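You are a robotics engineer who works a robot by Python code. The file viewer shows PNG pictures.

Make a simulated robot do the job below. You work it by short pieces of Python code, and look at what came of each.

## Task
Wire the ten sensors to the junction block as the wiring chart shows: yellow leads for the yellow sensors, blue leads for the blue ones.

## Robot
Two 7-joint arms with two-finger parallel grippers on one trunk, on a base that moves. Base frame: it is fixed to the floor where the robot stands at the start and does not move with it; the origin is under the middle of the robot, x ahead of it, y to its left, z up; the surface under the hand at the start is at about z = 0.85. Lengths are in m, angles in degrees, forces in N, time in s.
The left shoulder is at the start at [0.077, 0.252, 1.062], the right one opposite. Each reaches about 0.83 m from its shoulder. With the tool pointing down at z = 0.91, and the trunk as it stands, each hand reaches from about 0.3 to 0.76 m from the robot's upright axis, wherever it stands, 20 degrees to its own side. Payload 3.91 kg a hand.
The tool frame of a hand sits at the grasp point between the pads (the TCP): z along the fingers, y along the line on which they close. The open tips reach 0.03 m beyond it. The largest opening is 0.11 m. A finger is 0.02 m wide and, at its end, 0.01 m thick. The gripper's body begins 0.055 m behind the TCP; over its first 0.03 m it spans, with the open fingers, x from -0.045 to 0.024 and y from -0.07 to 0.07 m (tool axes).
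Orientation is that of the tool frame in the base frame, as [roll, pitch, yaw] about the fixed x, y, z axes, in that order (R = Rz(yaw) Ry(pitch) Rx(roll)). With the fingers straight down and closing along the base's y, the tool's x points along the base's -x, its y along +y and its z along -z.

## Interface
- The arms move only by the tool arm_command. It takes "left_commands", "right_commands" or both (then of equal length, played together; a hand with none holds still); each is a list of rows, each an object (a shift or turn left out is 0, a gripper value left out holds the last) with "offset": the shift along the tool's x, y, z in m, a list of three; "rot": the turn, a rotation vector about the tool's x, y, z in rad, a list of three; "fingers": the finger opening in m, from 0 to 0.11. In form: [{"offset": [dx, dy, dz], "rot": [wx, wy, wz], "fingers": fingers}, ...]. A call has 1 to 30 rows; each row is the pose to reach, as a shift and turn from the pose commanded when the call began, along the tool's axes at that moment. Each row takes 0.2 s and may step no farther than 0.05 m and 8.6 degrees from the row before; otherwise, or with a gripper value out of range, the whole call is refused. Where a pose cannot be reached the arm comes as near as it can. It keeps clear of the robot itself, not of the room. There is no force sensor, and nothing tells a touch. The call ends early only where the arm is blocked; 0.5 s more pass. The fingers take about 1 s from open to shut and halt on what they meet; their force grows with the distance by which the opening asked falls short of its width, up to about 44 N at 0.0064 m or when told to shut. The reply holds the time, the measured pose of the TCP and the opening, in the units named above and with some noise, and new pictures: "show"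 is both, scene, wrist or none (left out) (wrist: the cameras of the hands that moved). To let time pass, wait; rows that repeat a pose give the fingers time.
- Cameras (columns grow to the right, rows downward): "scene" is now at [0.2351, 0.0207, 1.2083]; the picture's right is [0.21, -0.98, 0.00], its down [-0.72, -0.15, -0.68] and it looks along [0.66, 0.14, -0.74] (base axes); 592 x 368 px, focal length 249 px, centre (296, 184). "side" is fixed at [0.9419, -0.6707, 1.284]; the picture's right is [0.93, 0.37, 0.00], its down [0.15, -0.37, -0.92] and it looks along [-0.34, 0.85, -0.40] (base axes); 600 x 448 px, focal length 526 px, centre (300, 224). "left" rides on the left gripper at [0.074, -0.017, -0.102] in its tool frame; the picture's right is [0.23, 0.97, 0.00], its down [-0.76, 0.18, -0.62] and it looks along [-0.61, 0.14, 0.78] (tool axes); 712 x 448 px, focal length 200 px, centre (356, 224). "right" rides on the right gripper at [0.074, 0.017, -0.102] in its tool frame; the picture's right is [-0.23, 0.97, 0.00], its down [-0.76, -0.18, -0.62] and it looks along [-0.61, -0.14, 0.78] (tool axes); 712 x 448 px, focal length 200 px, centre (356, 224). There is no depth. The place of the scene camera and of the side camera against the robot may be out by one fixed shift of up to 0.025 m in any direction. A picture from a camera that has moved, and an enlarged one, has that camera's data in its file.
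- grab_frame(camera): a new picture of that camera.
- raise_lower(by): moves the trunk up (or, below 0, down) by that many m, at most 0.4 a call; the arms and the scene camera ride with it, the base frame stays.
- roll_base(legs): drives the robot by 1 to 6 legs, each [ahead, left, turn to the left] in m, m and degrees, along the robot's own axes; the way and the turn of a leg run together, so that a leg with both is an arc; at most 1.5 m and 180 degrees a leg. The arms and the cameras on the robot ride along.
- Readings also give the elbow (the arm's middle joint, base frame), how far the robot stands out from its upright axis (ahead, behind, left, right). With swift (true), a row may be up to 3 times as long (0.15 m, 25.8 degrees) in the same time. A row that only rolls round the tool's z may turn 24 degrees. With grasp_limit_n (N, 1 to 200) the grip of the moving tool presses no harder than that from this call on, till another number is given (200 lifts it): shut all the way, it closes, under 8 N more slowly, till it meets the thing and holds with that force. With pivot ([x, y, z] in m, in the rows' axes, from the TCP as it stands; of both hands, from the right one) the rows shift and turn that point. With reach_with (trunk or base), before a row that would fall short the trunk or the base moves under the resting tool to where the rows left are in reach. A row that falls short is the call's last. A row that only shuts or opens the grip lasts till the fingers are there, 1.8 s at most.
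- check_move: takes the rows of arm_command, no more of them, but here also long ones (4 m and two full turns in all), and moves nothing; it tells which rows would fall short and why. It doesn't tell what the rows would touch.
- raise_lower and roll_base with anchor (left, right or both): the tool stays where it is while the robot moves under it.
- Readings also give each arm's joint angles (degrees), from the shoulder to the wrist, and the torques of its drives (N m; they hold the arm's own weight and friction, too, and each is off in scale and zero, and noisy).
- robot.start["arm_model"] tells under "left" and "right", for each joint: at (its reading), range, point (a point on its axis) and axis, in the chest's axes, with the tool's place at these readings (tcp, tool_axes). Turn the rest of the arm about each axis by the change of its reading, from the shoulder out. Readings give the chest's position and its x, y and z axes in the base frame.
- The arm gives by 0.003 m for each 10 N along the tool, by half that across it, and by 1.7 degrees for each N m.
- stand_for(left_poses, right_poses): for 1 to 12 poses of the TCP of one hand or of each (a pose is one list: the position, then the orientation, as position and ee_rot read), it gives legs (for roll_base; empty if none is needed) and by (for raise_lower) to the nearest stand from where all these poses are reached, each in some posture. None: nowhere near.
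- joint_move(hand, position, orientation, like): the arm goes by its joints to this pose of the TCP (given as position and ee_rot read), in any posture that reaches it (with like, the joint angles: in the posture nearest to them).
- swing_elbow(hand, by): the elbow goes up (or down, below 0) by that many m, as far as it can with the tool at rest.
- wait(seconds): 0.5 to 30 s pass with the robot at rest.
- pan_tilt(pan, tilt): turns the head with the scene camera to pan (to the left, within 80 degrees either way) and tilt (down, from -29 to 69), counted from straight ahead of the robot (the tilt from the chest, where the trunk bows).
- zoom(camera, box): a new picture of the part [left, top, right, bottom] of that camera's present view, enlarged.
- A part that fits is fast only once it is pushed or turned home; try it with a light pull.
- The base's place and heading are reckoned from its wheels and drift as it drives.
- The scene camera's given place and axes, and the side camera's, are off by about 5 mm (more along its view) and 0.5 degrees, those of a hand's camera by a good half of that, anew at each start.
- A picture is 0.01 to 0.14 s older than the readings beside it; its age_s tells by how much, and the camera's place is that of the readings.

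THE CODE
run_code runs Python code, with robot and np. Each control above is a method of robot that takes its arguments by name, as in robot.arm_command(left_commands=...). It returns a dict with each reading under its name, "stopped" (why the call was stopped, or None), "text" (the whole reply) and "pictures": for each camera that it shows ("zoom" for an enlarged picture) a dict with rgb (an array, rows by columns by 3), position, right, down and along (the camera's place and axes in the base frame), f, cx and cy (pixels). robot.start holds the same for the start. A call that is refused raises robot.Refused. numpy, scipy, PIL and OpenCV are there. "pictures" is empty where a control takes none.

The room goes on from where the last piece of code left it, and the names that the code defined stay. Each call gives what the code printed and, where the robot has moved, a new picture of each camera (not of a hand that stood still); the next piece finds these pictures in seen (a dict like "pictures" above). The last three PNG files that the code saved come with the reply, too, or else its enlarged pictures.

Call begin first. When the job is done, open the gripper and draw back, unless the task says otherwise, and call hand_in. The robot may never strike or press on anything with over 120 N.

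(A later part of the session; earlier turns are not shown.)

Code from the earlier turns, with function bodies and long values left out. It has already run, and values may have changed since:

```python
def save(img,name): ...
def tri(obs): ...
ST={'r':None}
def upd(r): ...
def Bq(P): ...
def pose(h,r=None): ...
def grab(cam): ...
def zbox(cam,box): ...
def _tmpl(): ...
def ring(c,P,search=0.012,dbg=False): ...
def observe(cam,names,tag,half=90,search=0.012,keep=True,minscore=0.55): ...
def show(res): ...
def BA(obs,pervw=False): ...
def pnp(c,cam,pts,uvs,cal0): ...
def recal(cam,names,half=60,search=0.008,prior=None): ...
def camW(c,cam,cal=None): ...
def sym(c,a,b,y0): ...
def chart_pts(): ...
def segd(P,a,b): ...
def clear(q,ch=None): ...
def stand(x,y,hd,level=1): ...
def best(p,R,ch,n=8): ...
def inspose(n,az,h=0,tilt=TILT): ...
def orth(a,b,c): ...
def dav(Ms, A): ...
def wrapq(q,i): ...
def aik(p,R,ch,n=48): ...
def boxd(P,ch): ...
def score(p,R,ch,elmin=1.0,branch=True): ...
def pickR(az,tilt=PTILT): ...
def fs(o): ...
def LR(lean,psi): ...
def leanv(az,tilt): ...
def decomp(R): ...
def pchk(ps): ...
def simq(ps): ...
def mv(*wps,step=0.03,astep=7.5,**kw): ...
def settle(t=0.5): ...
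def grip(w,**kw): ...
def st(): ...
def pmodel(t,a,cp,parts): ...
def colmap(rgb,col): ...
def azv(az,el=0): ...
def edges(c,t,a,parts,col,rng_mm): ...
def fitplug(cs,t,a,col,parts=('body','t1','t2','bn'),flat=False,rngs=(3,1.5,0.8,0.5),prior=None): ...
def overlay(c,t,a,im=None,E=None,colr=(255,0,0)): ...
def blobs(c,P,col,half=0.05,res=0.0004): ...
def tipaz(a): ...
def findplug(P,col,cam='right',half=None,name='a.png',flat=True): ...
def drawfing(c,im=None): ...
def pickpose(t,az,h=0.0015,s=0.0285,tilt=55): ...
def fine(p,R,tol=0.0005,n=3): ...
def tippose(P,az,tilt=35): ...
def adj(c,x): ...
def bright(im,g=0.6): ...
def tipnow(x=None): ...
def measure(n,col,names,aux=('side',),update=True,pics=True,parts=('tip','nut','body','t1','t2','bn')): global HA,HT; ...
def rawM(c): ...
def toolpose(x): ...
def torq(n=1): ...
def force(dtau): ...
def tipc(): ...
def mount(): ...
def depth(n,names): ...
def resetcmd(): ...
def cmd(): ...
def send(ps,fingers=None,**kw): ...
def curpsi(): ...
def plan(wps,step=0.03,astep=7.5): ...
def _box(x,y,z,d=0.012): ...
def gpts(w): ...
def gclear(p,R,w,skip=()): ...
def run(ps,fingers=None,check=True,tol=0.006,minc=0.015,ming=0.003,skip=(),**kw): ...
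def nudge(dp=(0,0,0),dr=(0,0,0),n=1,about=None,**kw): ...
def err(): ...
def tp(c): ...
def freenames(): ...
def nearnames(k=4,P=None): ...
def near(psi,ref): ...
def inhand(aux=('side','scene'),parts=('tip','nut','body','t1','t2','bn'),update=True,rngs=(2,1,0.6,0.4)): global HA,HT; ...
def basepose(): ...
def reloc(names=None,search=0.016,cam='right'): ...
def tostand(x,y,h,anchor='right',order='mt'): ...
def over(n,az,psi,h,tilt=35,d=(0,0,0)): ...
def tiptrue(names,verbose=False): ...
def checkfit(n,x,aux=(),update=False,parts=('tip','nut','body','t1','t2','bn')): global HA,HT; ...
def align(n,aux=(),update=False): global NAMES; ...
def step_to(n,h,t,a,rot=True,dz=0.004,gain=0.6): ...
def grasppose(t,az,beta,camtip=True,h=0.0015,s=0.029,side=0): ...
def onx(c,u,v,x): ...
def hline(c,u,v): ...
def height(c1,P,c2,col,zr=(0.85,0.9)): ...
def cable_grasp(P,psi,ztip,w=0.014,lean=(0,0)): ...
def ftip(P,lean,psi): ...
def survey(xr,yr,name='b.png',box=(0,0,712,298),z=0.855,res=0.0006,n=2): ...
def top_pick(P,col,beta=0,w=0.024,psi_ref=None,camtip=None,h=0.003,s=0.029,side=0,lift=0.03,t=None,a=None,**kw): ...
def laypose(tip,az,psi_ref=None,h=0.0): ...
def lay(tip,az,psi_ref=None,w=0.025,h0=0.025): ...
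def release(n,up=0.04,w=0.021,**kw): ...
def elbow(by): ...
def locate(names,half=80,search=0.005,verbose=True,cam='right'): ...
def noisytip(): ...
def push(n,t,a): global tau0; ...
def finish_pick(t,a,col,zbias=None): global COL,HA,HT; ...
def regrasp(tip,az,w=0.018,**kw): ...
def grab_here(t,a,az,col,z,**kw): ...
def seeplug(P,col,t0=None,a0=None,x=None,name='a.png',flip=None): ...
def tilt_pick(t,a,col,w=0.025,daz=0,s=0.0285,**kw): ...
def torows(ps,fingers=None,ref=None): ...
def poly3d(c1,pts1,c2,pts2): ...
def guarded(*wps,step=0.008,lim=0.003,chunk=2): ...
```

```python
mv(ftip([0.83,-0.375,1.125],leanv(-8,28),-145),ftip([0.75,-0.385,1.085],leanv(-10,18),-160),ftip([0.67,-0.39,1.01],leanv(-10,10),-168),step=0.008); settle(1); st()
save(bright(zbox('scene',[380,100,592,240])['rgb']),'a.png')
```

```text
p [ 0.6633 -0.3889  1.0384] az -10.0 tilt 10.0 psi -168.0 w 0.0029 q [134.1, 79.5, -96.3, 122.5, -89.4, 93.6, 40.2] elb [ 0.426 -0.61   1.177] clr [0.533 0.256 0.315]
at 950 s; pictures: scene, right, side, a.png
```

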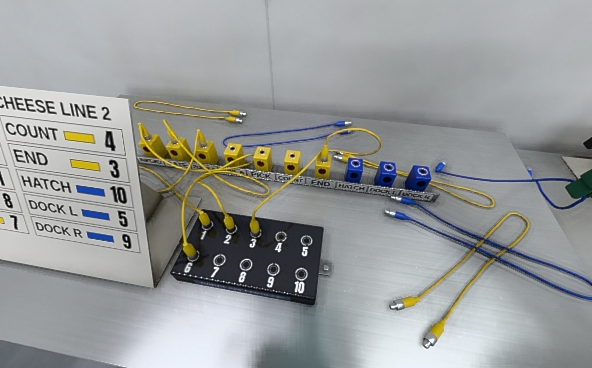

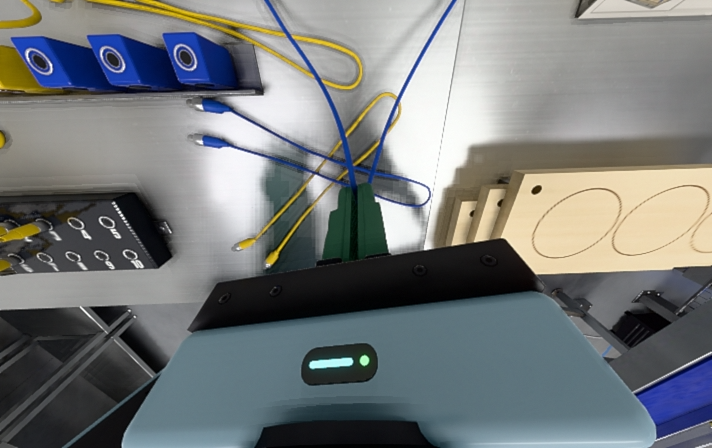

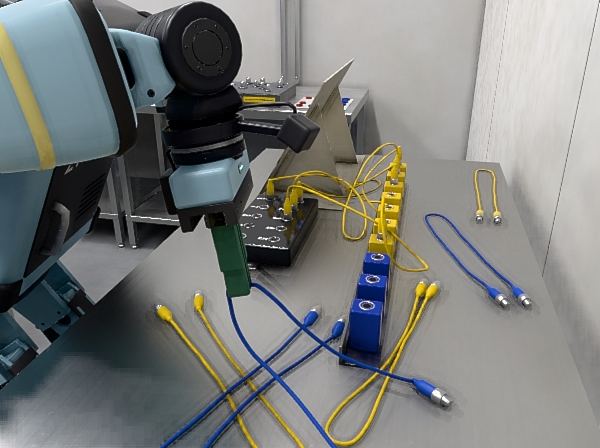

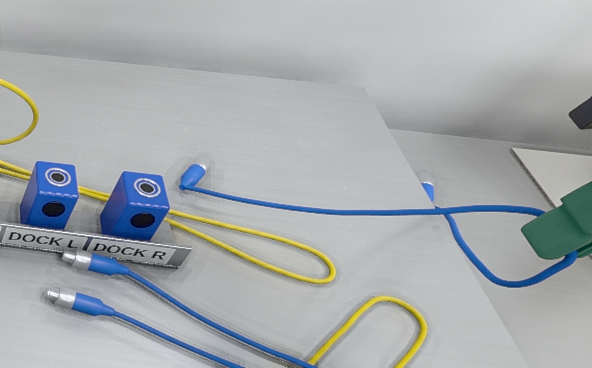

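```python
mv(ftip([0.63,-0.375,0.95],leanv(-10,5),-165),ftip([0.605,-0.36,0.88],(0,0),-160),step=0.008); settle(1); st()
save(bright(zbox('scene',[380,120,592,260])['rgb']),'a.png')
```

```text
p [ 0.6051 -0.3615  0.9104] az 0.0 tilt 0.0 psi -160.0 w 0.0029 q [121.3, 79.7, -106.8, 129.9, -96.2, 80.8, 40.6] elb [ 0.428 -0.607  1.152] clr [0.507 0.195 0.349]
at 955 s; pictures: scene, right, side, a.png
```

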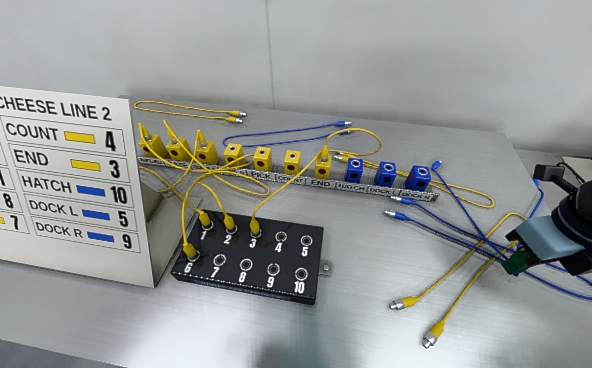

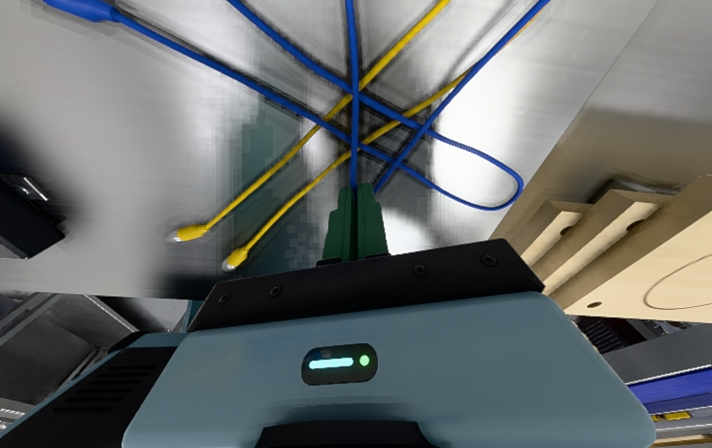

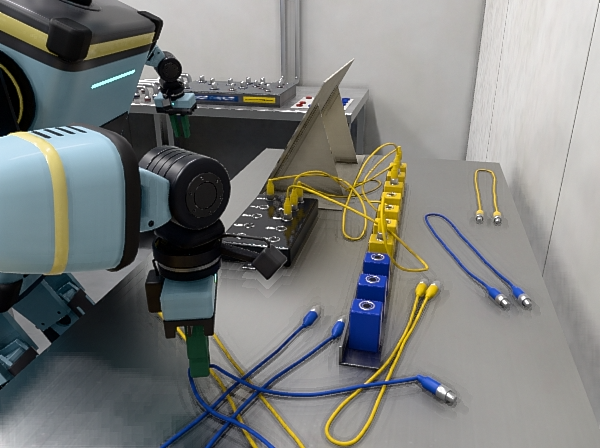

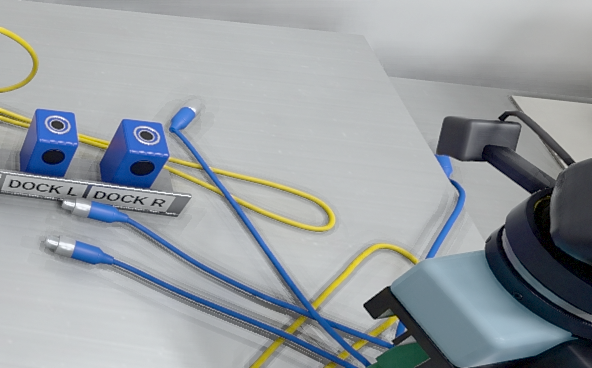

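```python
nudge([0,0,-0.012],n=2); grip(0.016); settle()
mv(([0.605,-0.36,0.96],(0,0),-160),([0.70,-0.36,1.06],leanv(0,25),-170)); settle()
try: reloc(['DOCKR','DOCKL','HATCH','p5','p10','p4','p9'])
except RuntimeError as e: print(e)
survey((0.45,1.05),(-0.62,-0.1),'b.png',res=0.0008); st()
```

```text
reloc ['DOCKR', 'DOCKL', 'HATCH', 'p5', 'p10', 'p4', 'p9'] [ 1.4 -3.4 -0.4] [ 0.04  0.01 -0.36] res 0.06 base [ 0.187 -0.066  9.368]
p [ 0.703  -0.3626  1.0604] az -0.4 tilt 25.0 psi -170.4 w 0.0158 q [132.2, 77.2, -93.8, 125.5, -100.6, 84.9, 47.9] elb [ 0.439 -0.603  1.182] clr [0.51  0.263 0.321]
at 960 s; pictures: scene, right, side, b.png
```

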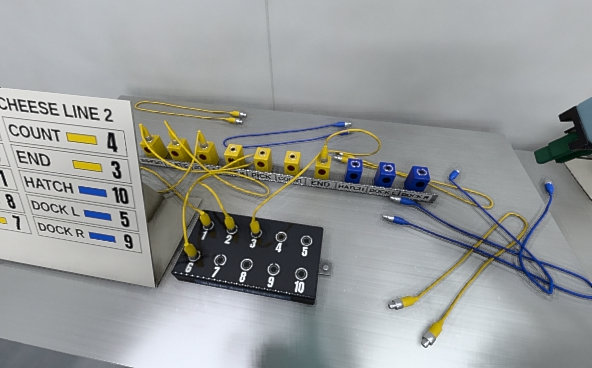

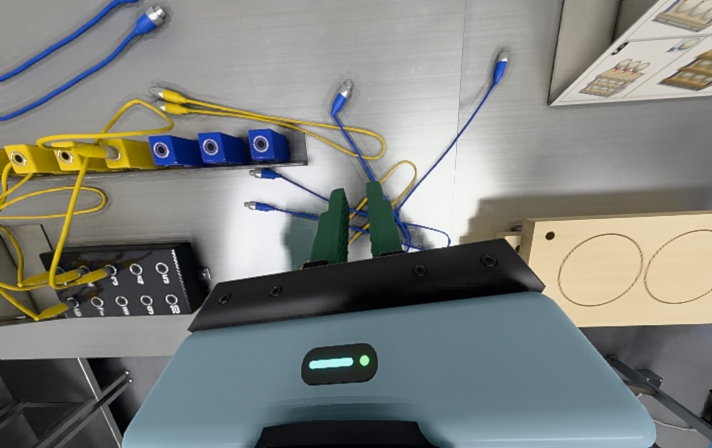

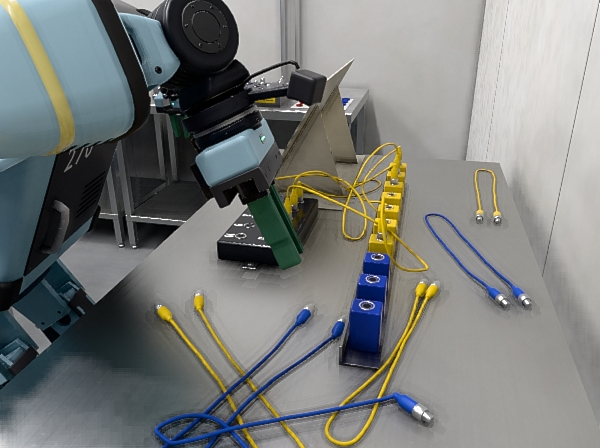

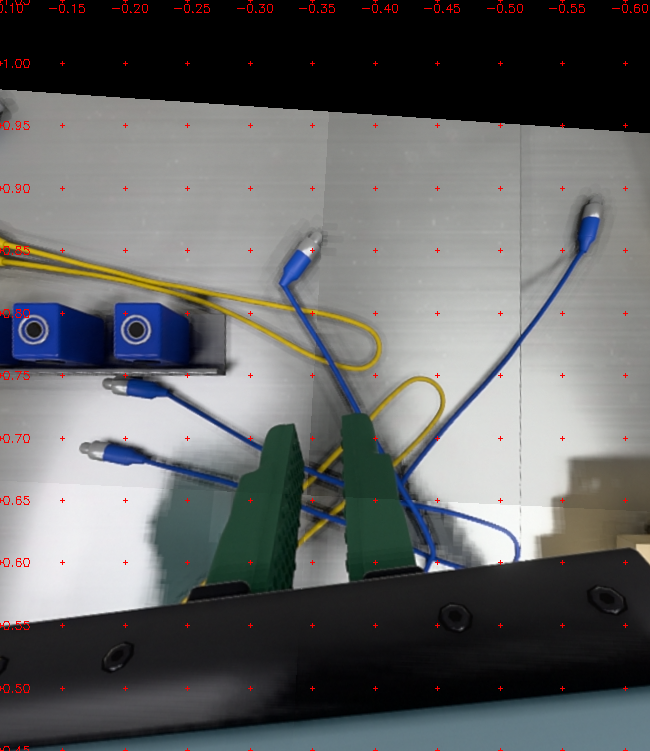

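```python
cs=grab('scene'); cr=grab('right'); print('far plug',tri([(cs,548,185),(cr,501,68)]))
mv(([0.80,-0.33,0.96],(0,0),-210),fingers=0.024); settle()
t,a,z=seeplug([0.845,-0.34],'b',np.array([0.864,-0.357,0.8573]),-azv(-38)); st()
```

```text
far plug (array([ 0.8871, -0.5968,  0.8124]), [0.0017, 0.0017])
 plug body [ 0.8368 -0.3381] az -36.4 63 61 0.062
p [ 0.7998 -0.3293  0.9582] az -0.0 tilt 0.0 psi -210.0 w 0.0238 q [122.8, 52.2, -101.6, 85.6, -85.2, 84.5, 72.1] elb [ 0.552 -0.512  1.174] clr [0.496 0.237 0.173]
at 962 s; pictures: scene, right, side, a.png
```

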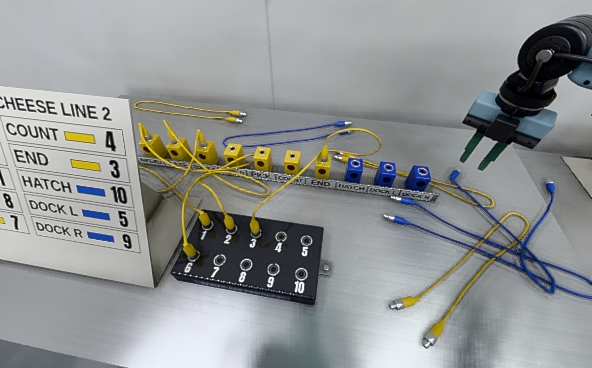

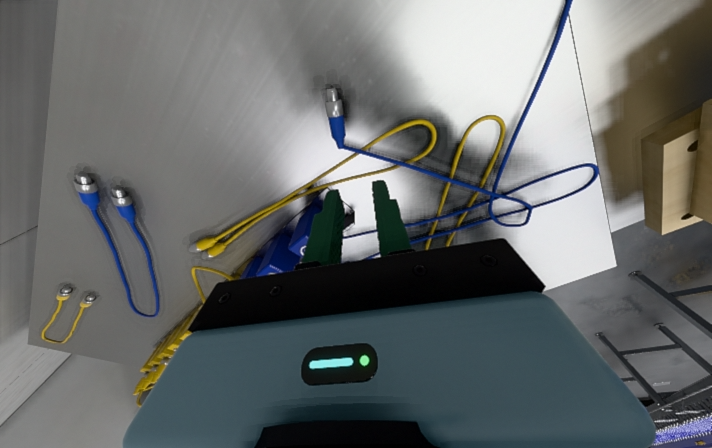

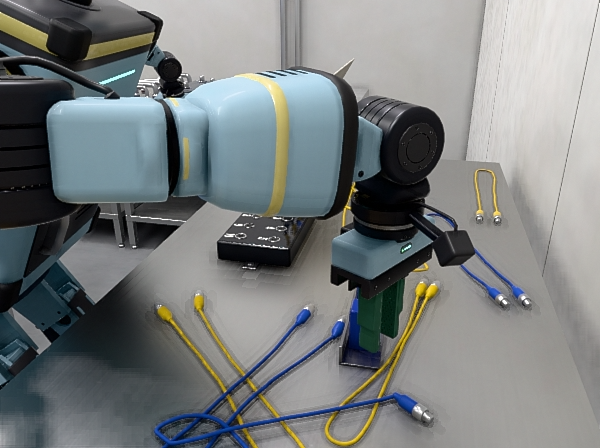

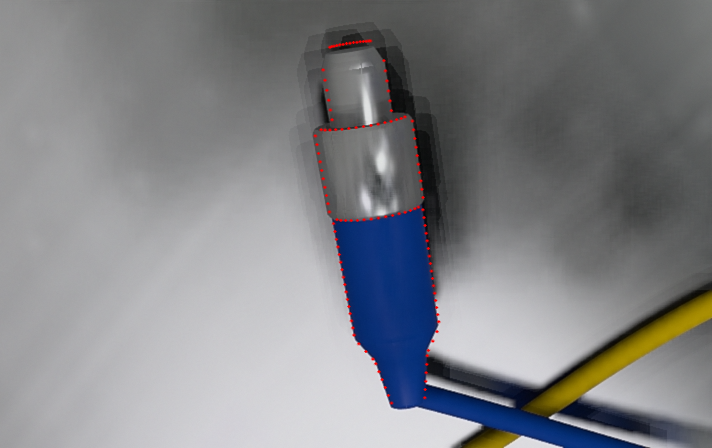

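```python
top_pick(None,'b',t=t,a=a,camtip=True,beta=10)
pp,l,psi=pickpose(np.array([0.885,-0.37,0.8573]),15); print(gclear(pp,LR(l,psi),0.025))
t,a=lay([0.885,-0.37],15)
t,a,z=seeplug(t+a*0.025,'b',t,a); st()
```

```text
plug body [ 0.836  -0.3389] az -36.4 63 60 0.057
 plug body [ 0.8358 -0.3388] az -36.7 63 57 0.072
 width 0.0134 psi -216.65189321639537
(0.0524, 'rail')
 plug body [ 0.8557 -0.3767] az 15.5 64 53 0.125
p [ 0.8508 -0.3793  0.9371] az 15.0 tilt 10.0 psi -165.0 w 0.0255 q [118.8, 54.4, -100.8, 77.1, -89.1, 73.1, 17.3] elb [ 0.543 -0.523  1.16 ] clr [0.54  0.216 0.127]
at 974 s; pictures: scene, right, side, a.png
```

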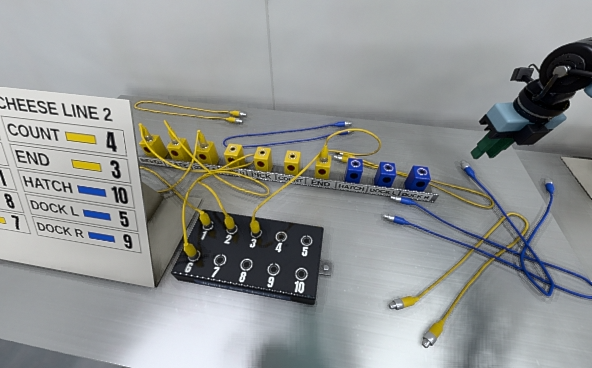

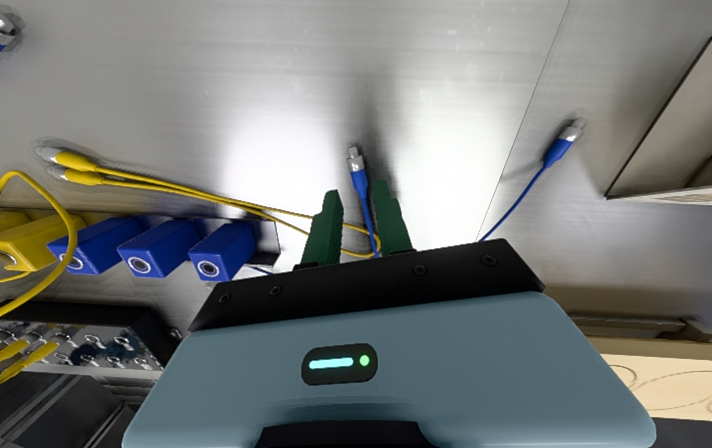

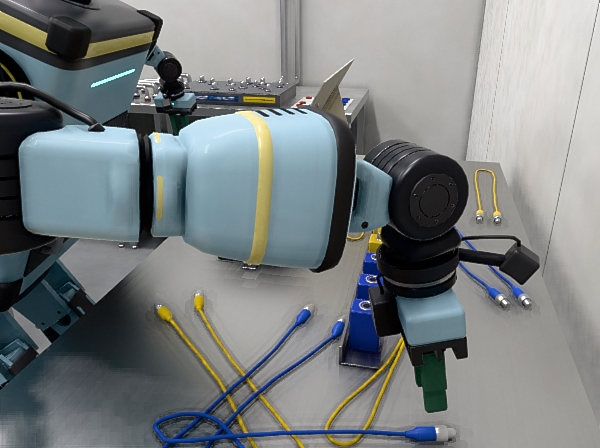

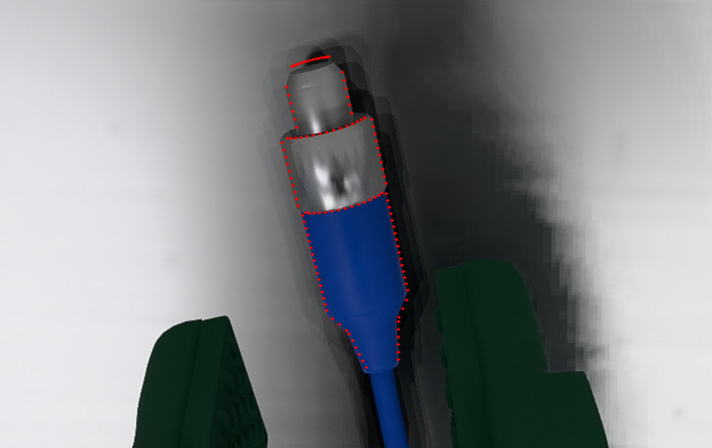

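```python
pp,l,psi=pickpose(t,tipaz(a),0.05); psi=near(psi,-165)
ps=plan([(pp,l,psi)]); print(pchk(ps)); print(simq(ps)[-1], clear(simq(ps)[-1]))
tilt_pick(t,a,'b'); st()
```

```text
every row is in reach
[ 104.9804   74.1907  -98.5236  105.5293 -145.27     29.7622   59.3379] (np.float64(0.5397634642551785), np.float64(0.12941184386271165), np.float64(0.2414157317404375))
 plug body [ 0.8551 -0.3766] az 14.9 65 61 0.043
 plug body [ 0.8545 -0.3764] az 14.9 65 60 0.061
locate ['DOCKR'] shift mm [0.01 1.23 0.6 ] deg [ 0.02  0.   -0.  ] res 0.0
 plug body [ 0.8551 -0.3759] az 14.8 44 38 0.056
 width 0.0132 HT [11.1738  0.2512 50.3453] HA [-0.5696 -0.0004 -0.8219] corner h 0.6
p [ 0.8404 -0.3835  0.9076] az 14.9 tilt 55.0 psi -165.1 w 0.0132 q [100.4, 73.7, -96.1, 104.5, -149.6, 28.9, 62.7] elb [ 0.454 -0.592  1.12 ] clr [0.54  0.111 0.243]
at 981 s; pictures: scene, right, side, a.png
```

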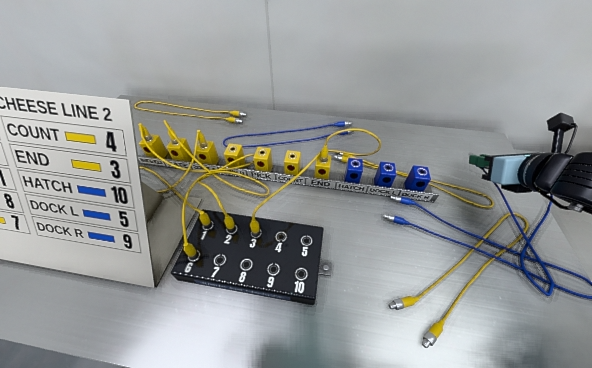

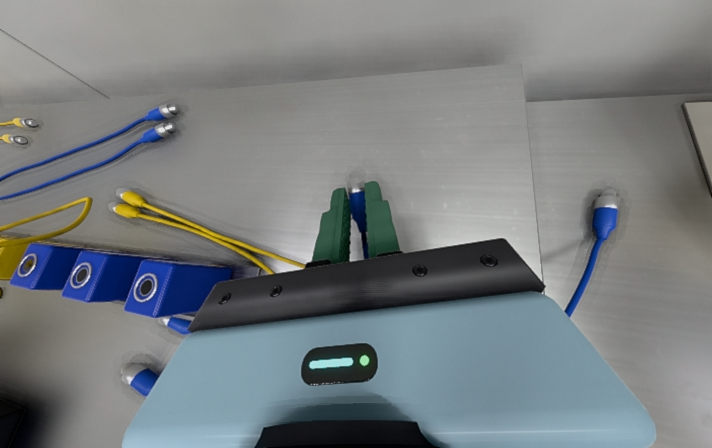

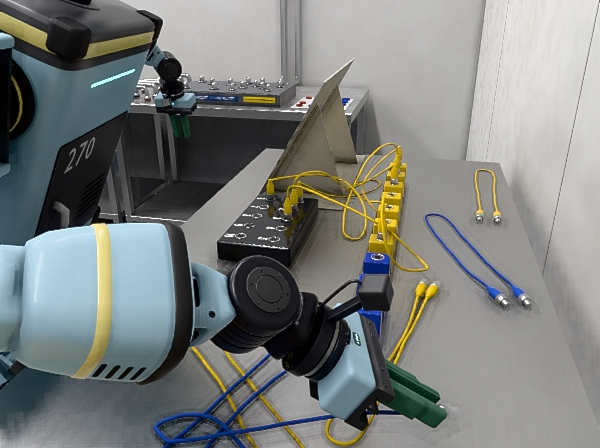

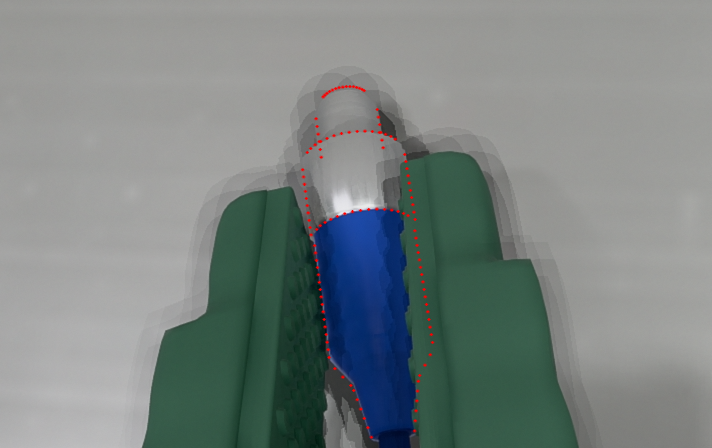

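```python
mv(([0.83,-0.40,1.05],leanv(10,55),-165),([0.82,-0.41,1.30],leanv(0,65),-165),step=0.02); settle(1); st()
save(bright(zbox('scene',[380,80,592,280])['rgb']),'a.png')
```

```text
p [ 0.8202 -0.4109  1.3008] az 0.0 tilt 65.0 psi -165.0 w 0.0132 q [134.3, 70.7, -71.6, 105.0, -118.2, 74.7, 26.7] elb [ 0.46  -0.586  1.206] clr [0.54  0.286 0.284]
at 987 s; pictures: scene, right, side, a.png
```

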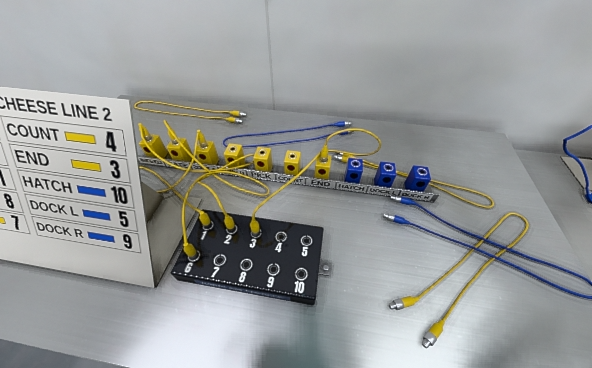

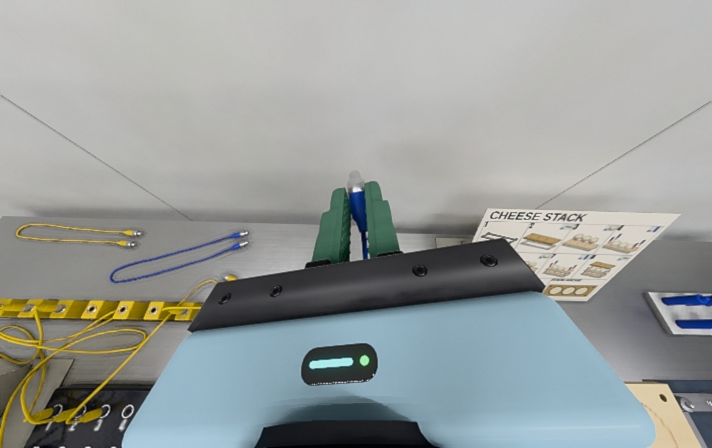

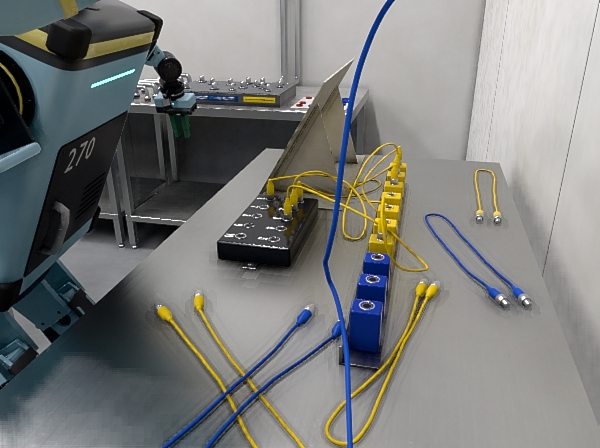

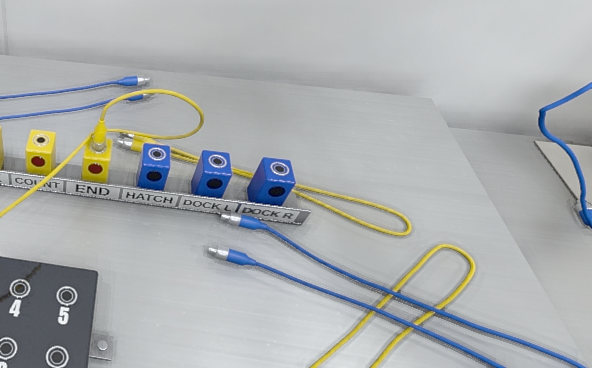

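```python
upd(robot.pan_tilt(pan=-35,tilt=40))
save(bright(zbox('scene',[250,100,500,260])['rgb']),'b.png')
guarded(([0.82,-0.44,1.42],leanv(-5,78),-165),step=0.012,lim=0.004); settle(); st()
save(bright(zbox('scene',[250,100,500,260])['rgb']),'c.png')
```

```text
lag mm [np.float64(1.2), np.float64(1.2), np.float64(0.7), np.float64(1.1), np.float64(1.3), np.float64(1.5)]
p [ 0.8193 -0.4393  1.419 ] az -5.0 tilt 78.0 psi -165.0 w 0.0132 q [144.3, 65.1, -69.6, 94.7, -124.5, 74.9, 17.5] elb [ 0.476 -0.571  1.241] clr [0.537 0.319 0.299]
at 994 s; pictures: scene, right, side, b.png, c.png
```

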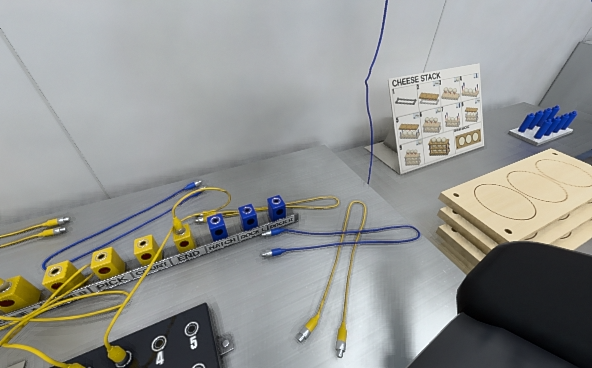

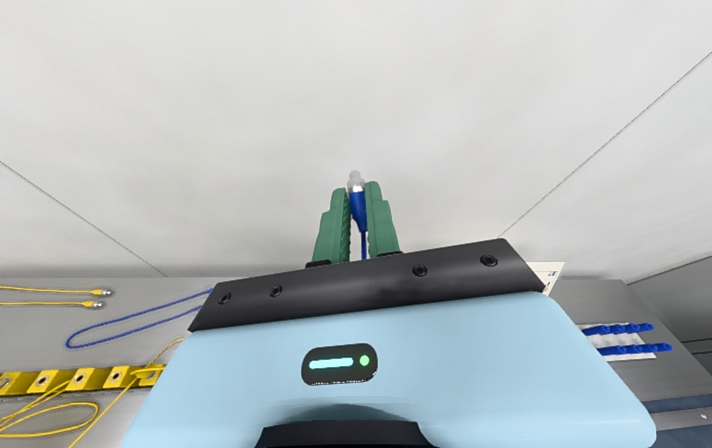

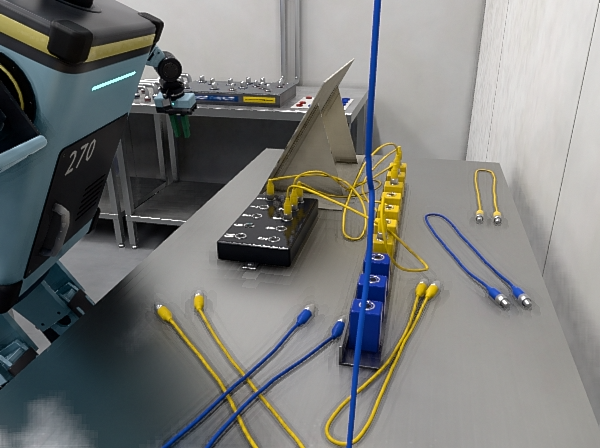

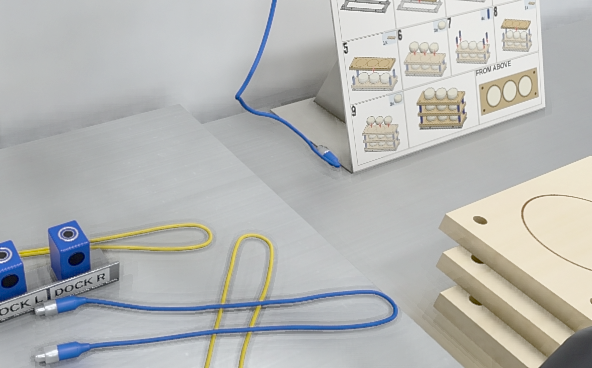

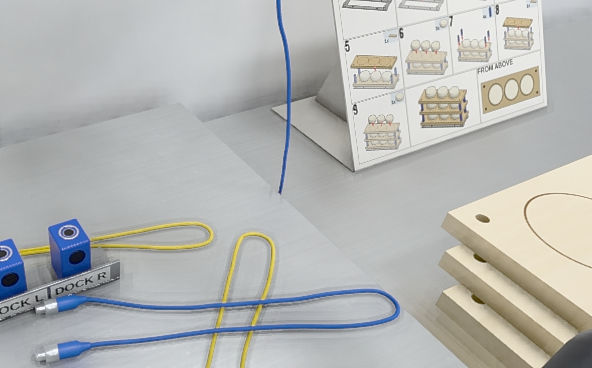

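```python
guarded(([0.82,-0.53,1.43],leanv(-10,80),-165),([0.81,-0.53,1.57],leanv(-10,92),-165),step=0.012,lim=0.004); settle(); st()
save(bright(zbox('scene',[250,100,500,260])['rgb']),'c.png')
```

```text
lag mm [np.float64(1.1), np.float64(2.2), np.float64(2.3), np.float64(1.5), np.float64(3.2), np.float64(1.5), np.float64(2.4), np.float64(1.2), np.float64(4.0), np.float64(1.8)]
p [ 0.8079 -0.5286  1.5697] az -10.0 tilt 92.0 psi -165.0 w 0.0132 q [153.6, 56.5, -63.5, 69.2, -130.4, 66.7, -5.9] elb [ 0.481 -0.542  1.29 ] clr [0.538 0.372 0.302]
at 1005 s; pictures: scene, right, side, c.png
```

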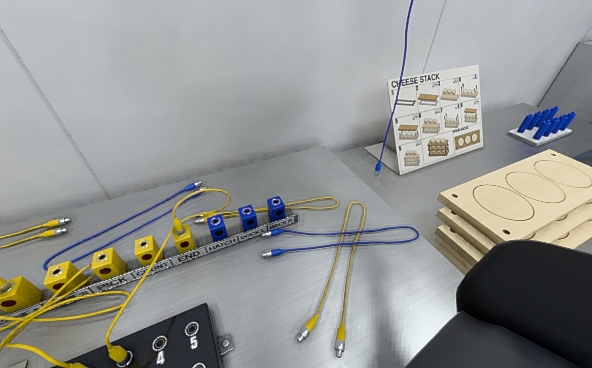

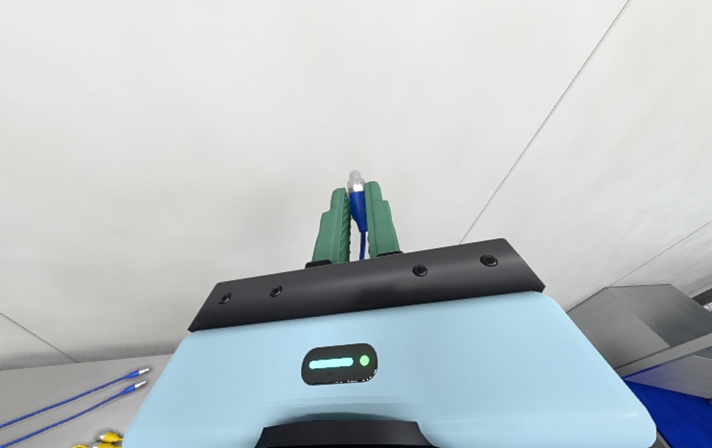

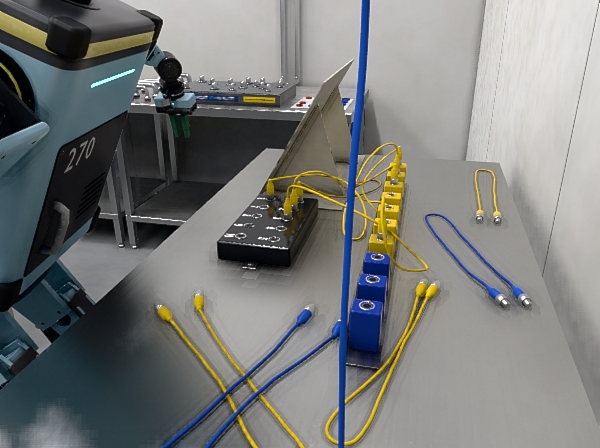

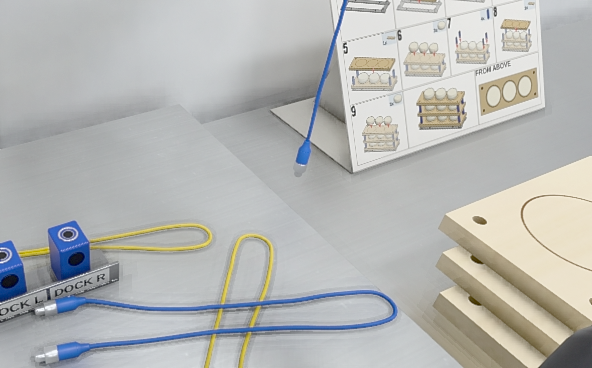

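```python
upd(robot.pan_tilt(pan=-15,tilt=45))
mv(([0.88,-0.37,1.585],leanv(5,90),-165),step=0.008); 
mv(([0.88,-0.37,1.585],leanv(5,90),-25),astep=6); settle(3); st()
```

```text
p [ 0.8791 -0.3713  1.5841] az 5.0 tilt 90.0 psi -25.0 w 0.0132 q [158.3, 40.0, -78.0, 55.3, -115.2, 56.2, -129.1] elb [ 0.515 -0.463  1.341] clr [0.538 0.425 0.239]
at 1021 s; pictures: scene, right, side
```

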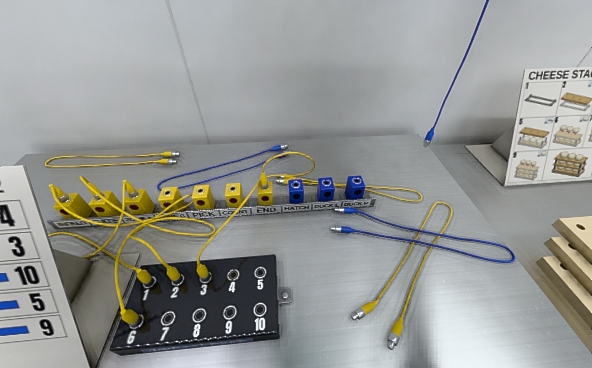

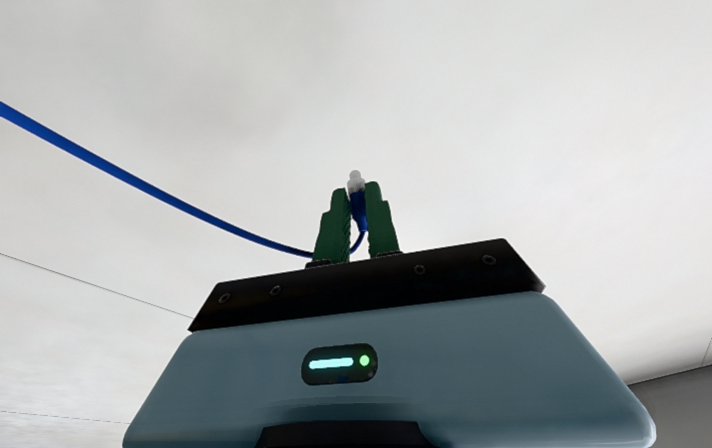

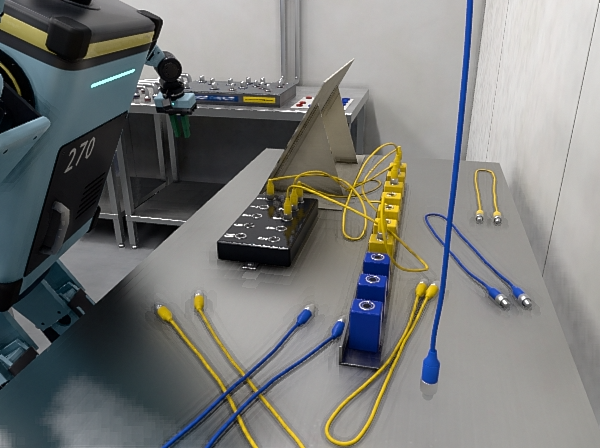

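```python
mv(([0.91,-0.33,1.52],leanv(5,88),-25),step=0.005); settle(3)
mv(([0.82,-0.33,1.47],leanv(5,80),-25),([0.73,-0.32,1.39],leanv(5,68),-22),([0.66,-0.28,1.29],leanv(8,55),-18),step=0.01); settle(1); st()
```

```text
p [ 0.6596 -0.281   1.2897] az 8.0 tilt 55.0 psi -18.0 w 0.0132 q [150.2, 65.4, -73.8, 129.5, -98.1, 94.6, -90.6] elb [ 0.46  -0.57   1.253] clr [0.479 0.335 0.421]
at 1039 s; pictures: scene, right, side
```

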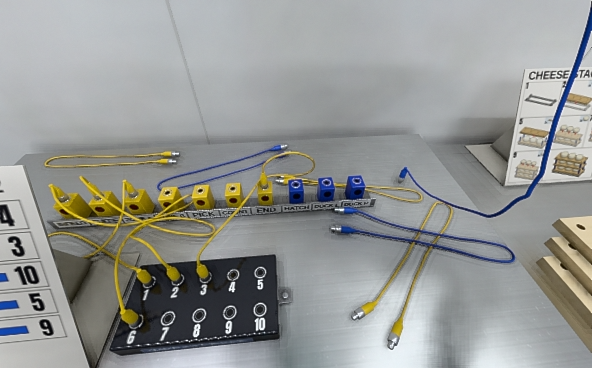

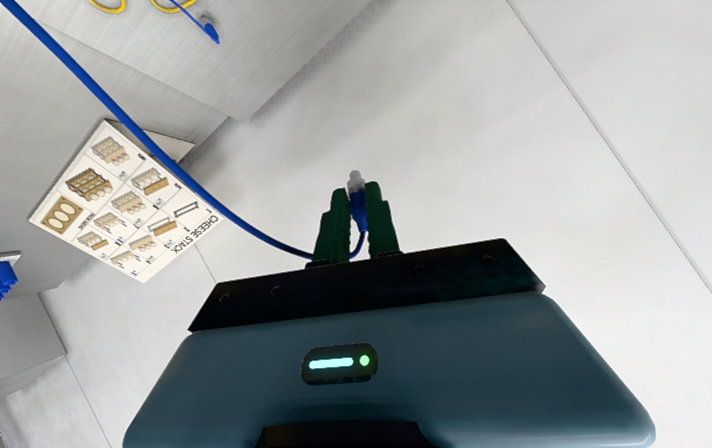

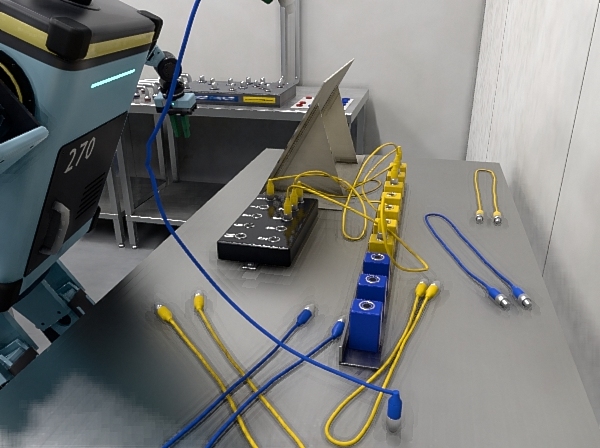

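```python
mv(([0.65,-0.20,1.20],leanv(10,45),-12),step=0.015)
upd(robot.pan_tilt(pan=-10,tilt=45))
tostand(0.05,0.11,0,order='tm'); st()
mv(over('p5',20,20,0.08),step=0.015); settle(); reloc(); st()
```

```text
base [ 0.059  0.108 -0.132] None
p [ 0.6525 -0.2025  1.1987] az 9.5 tilt 45.1 psi -12.4 w 0.0132 q [133.5, 58.2, -82.1, 101.8, -101.6, 73.6, -122.0] elb [ 0.306 -0.411  1.219] clr [0.373 0.298 0.416]
reloc ['p5', 'p10', 'p4', 'p9', 'p8', 'p7'] [-0.6  2.  -1.3] [-0.04  0.01  0.17] res 0.03 base [0.058 0.109 0.036]
p [ 0.5747 -0.0251  1.0148] az 20.2 tilt 35.0 psi 20.2 w 0.0132 q [121.4, 44.3, -93.4, 121.2, -116.7, 70.1, -117.7] elb [ 0.373 -0.355  1.174] clr [0.183 0.251 0.466]
at 1054 s; pictures: scene, right, left, side, 2419_zoom.png, 2420_zoom.png, 2421_zoom.png
```

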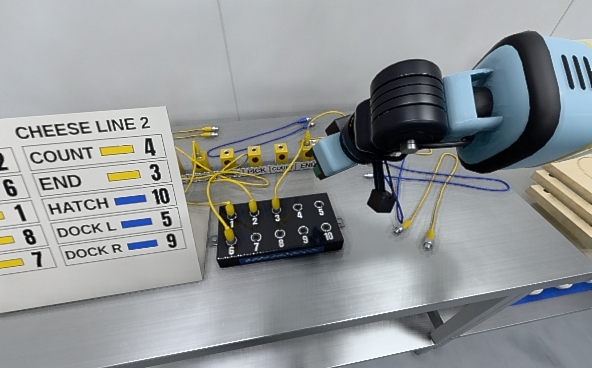

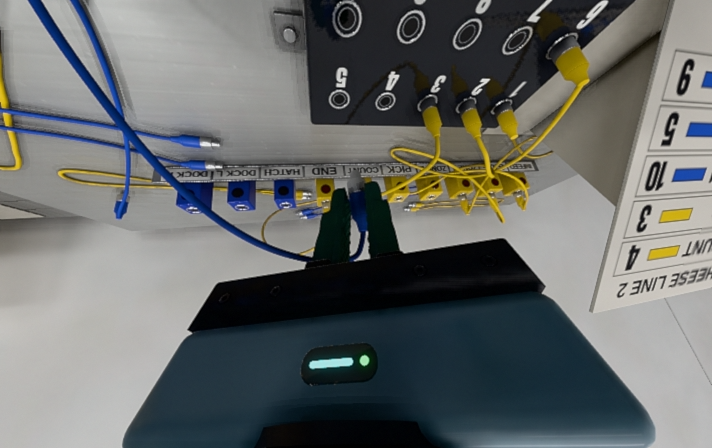

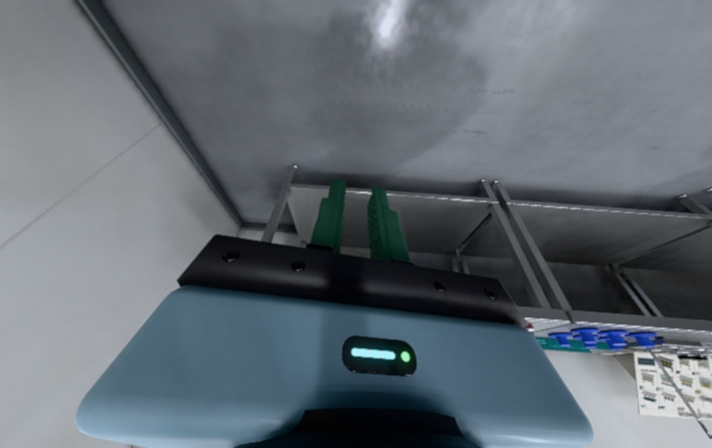

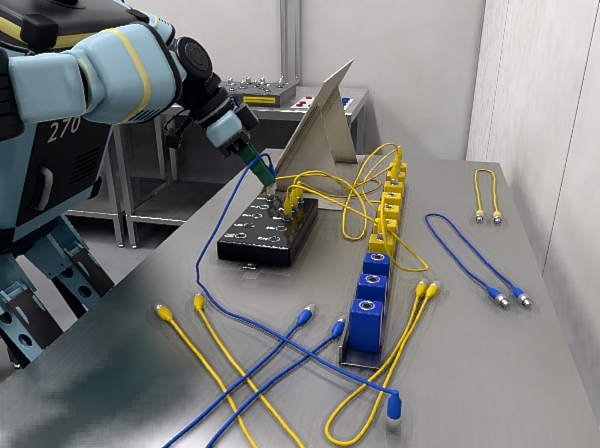

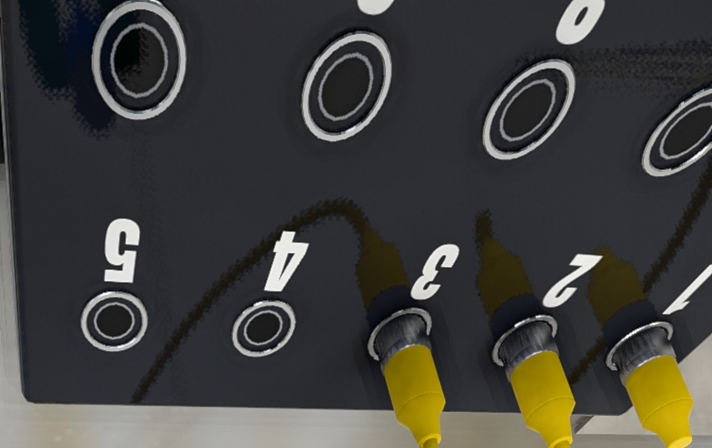

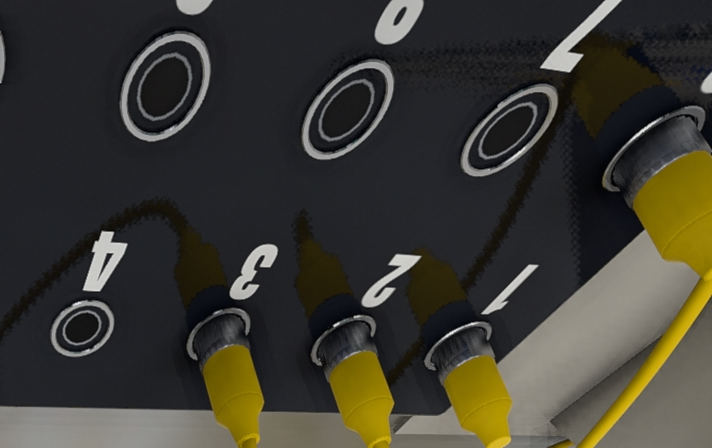

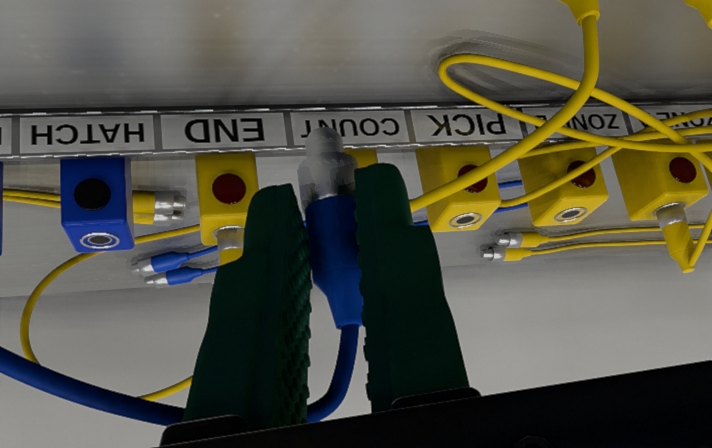

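```python
mv(over('p5',25,25,0.018),step=0.012); t,a=align('p5',aux=('side',),update=True)
```

```text
locate ['p5', 'p4', 'p10', 'p9', 'p8', 'p7'] shift mm [-0.06 -0.75  0.06] deg [ 0.   -0.07  0.11] res 1.3
 fit 103 77 0.111 change mm [0.61 0.21 0.04] tip-socket [-0.85  2.27 17.33] lean [-1.3 -0.4]
 at [-0.58  0.25  9.71] [ 0.1 -0.1] ['p5', 'p4', 'p10', 'p9']
 at [-0.67  0.34  3.81] [ 0.1 -0.2] ['p5', 'p4', 'p10', 'p9']
 fit 99 70 0.074 change mm [ 0.06 -0.11 -0.  ] tip-socket [-0.61  0.23  3.81] lean [0. 0.]
at 1058 s; pictures: scene, right, side, m.png
```

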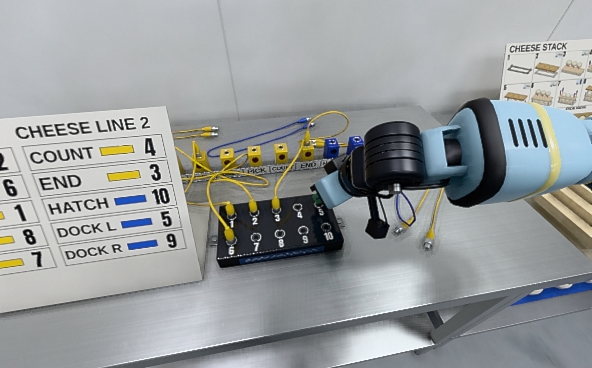

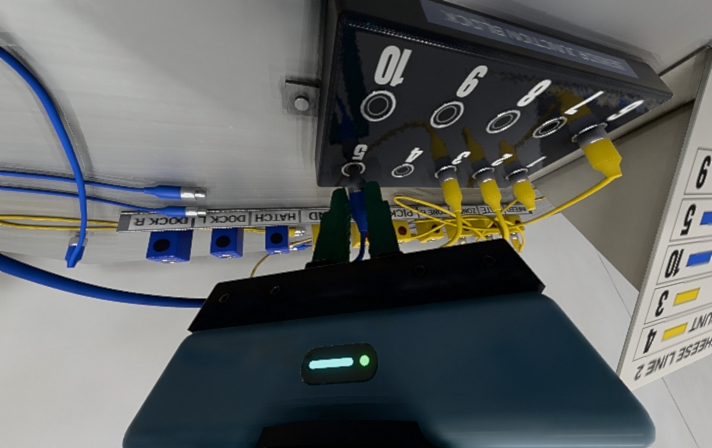

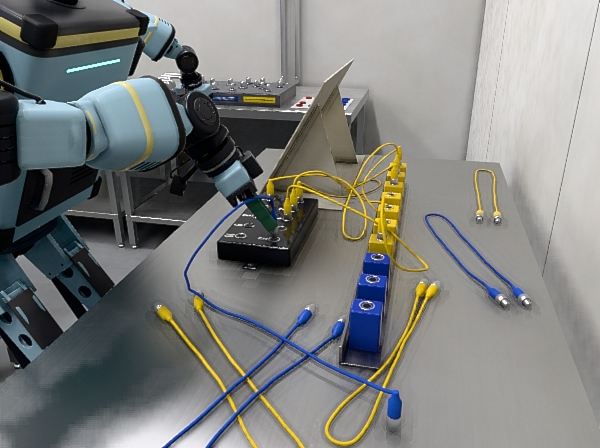

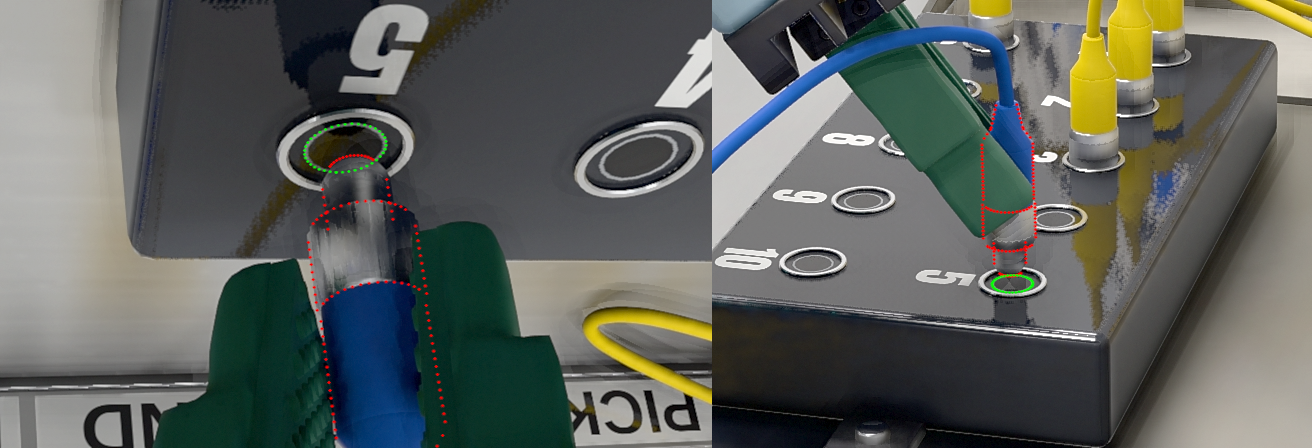

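```python
push('p5',t,a); release('p5',up=0.06); st()
```

```text
enter [ 0.18 -0.16 -4.11] F [ 0.8 -1.2  6.5] 3
 cmd -11.2 [ 0.25 -0.08 -5.68] F [-0.9 -2.4 12. ] 3
 cmd -15.4 [ 0.26 -0.06 -9.62] F [ 1.  -2.2 10.3] 3
 cmd -19.6 [ 0.32 -0.01 -9.66] F [ 1.  -0.8 16.9] 3
 pull [ 0.13 -0.13 -9.53] F [ 3.   3.  -3.1]
p [ 0.5563 -0.0412  1.0201] az 25.3 tilt 33.7 psi 24.9 w 0.0215 q [120.6, 49.1, -92.5, 124.3, -112.8, 68.4, -124.8] elb [ 0.352 -0.374  1.178] clr [0.207 0.258 0.478]
at 1071 s; pictures: scene, right, side, m.png
```

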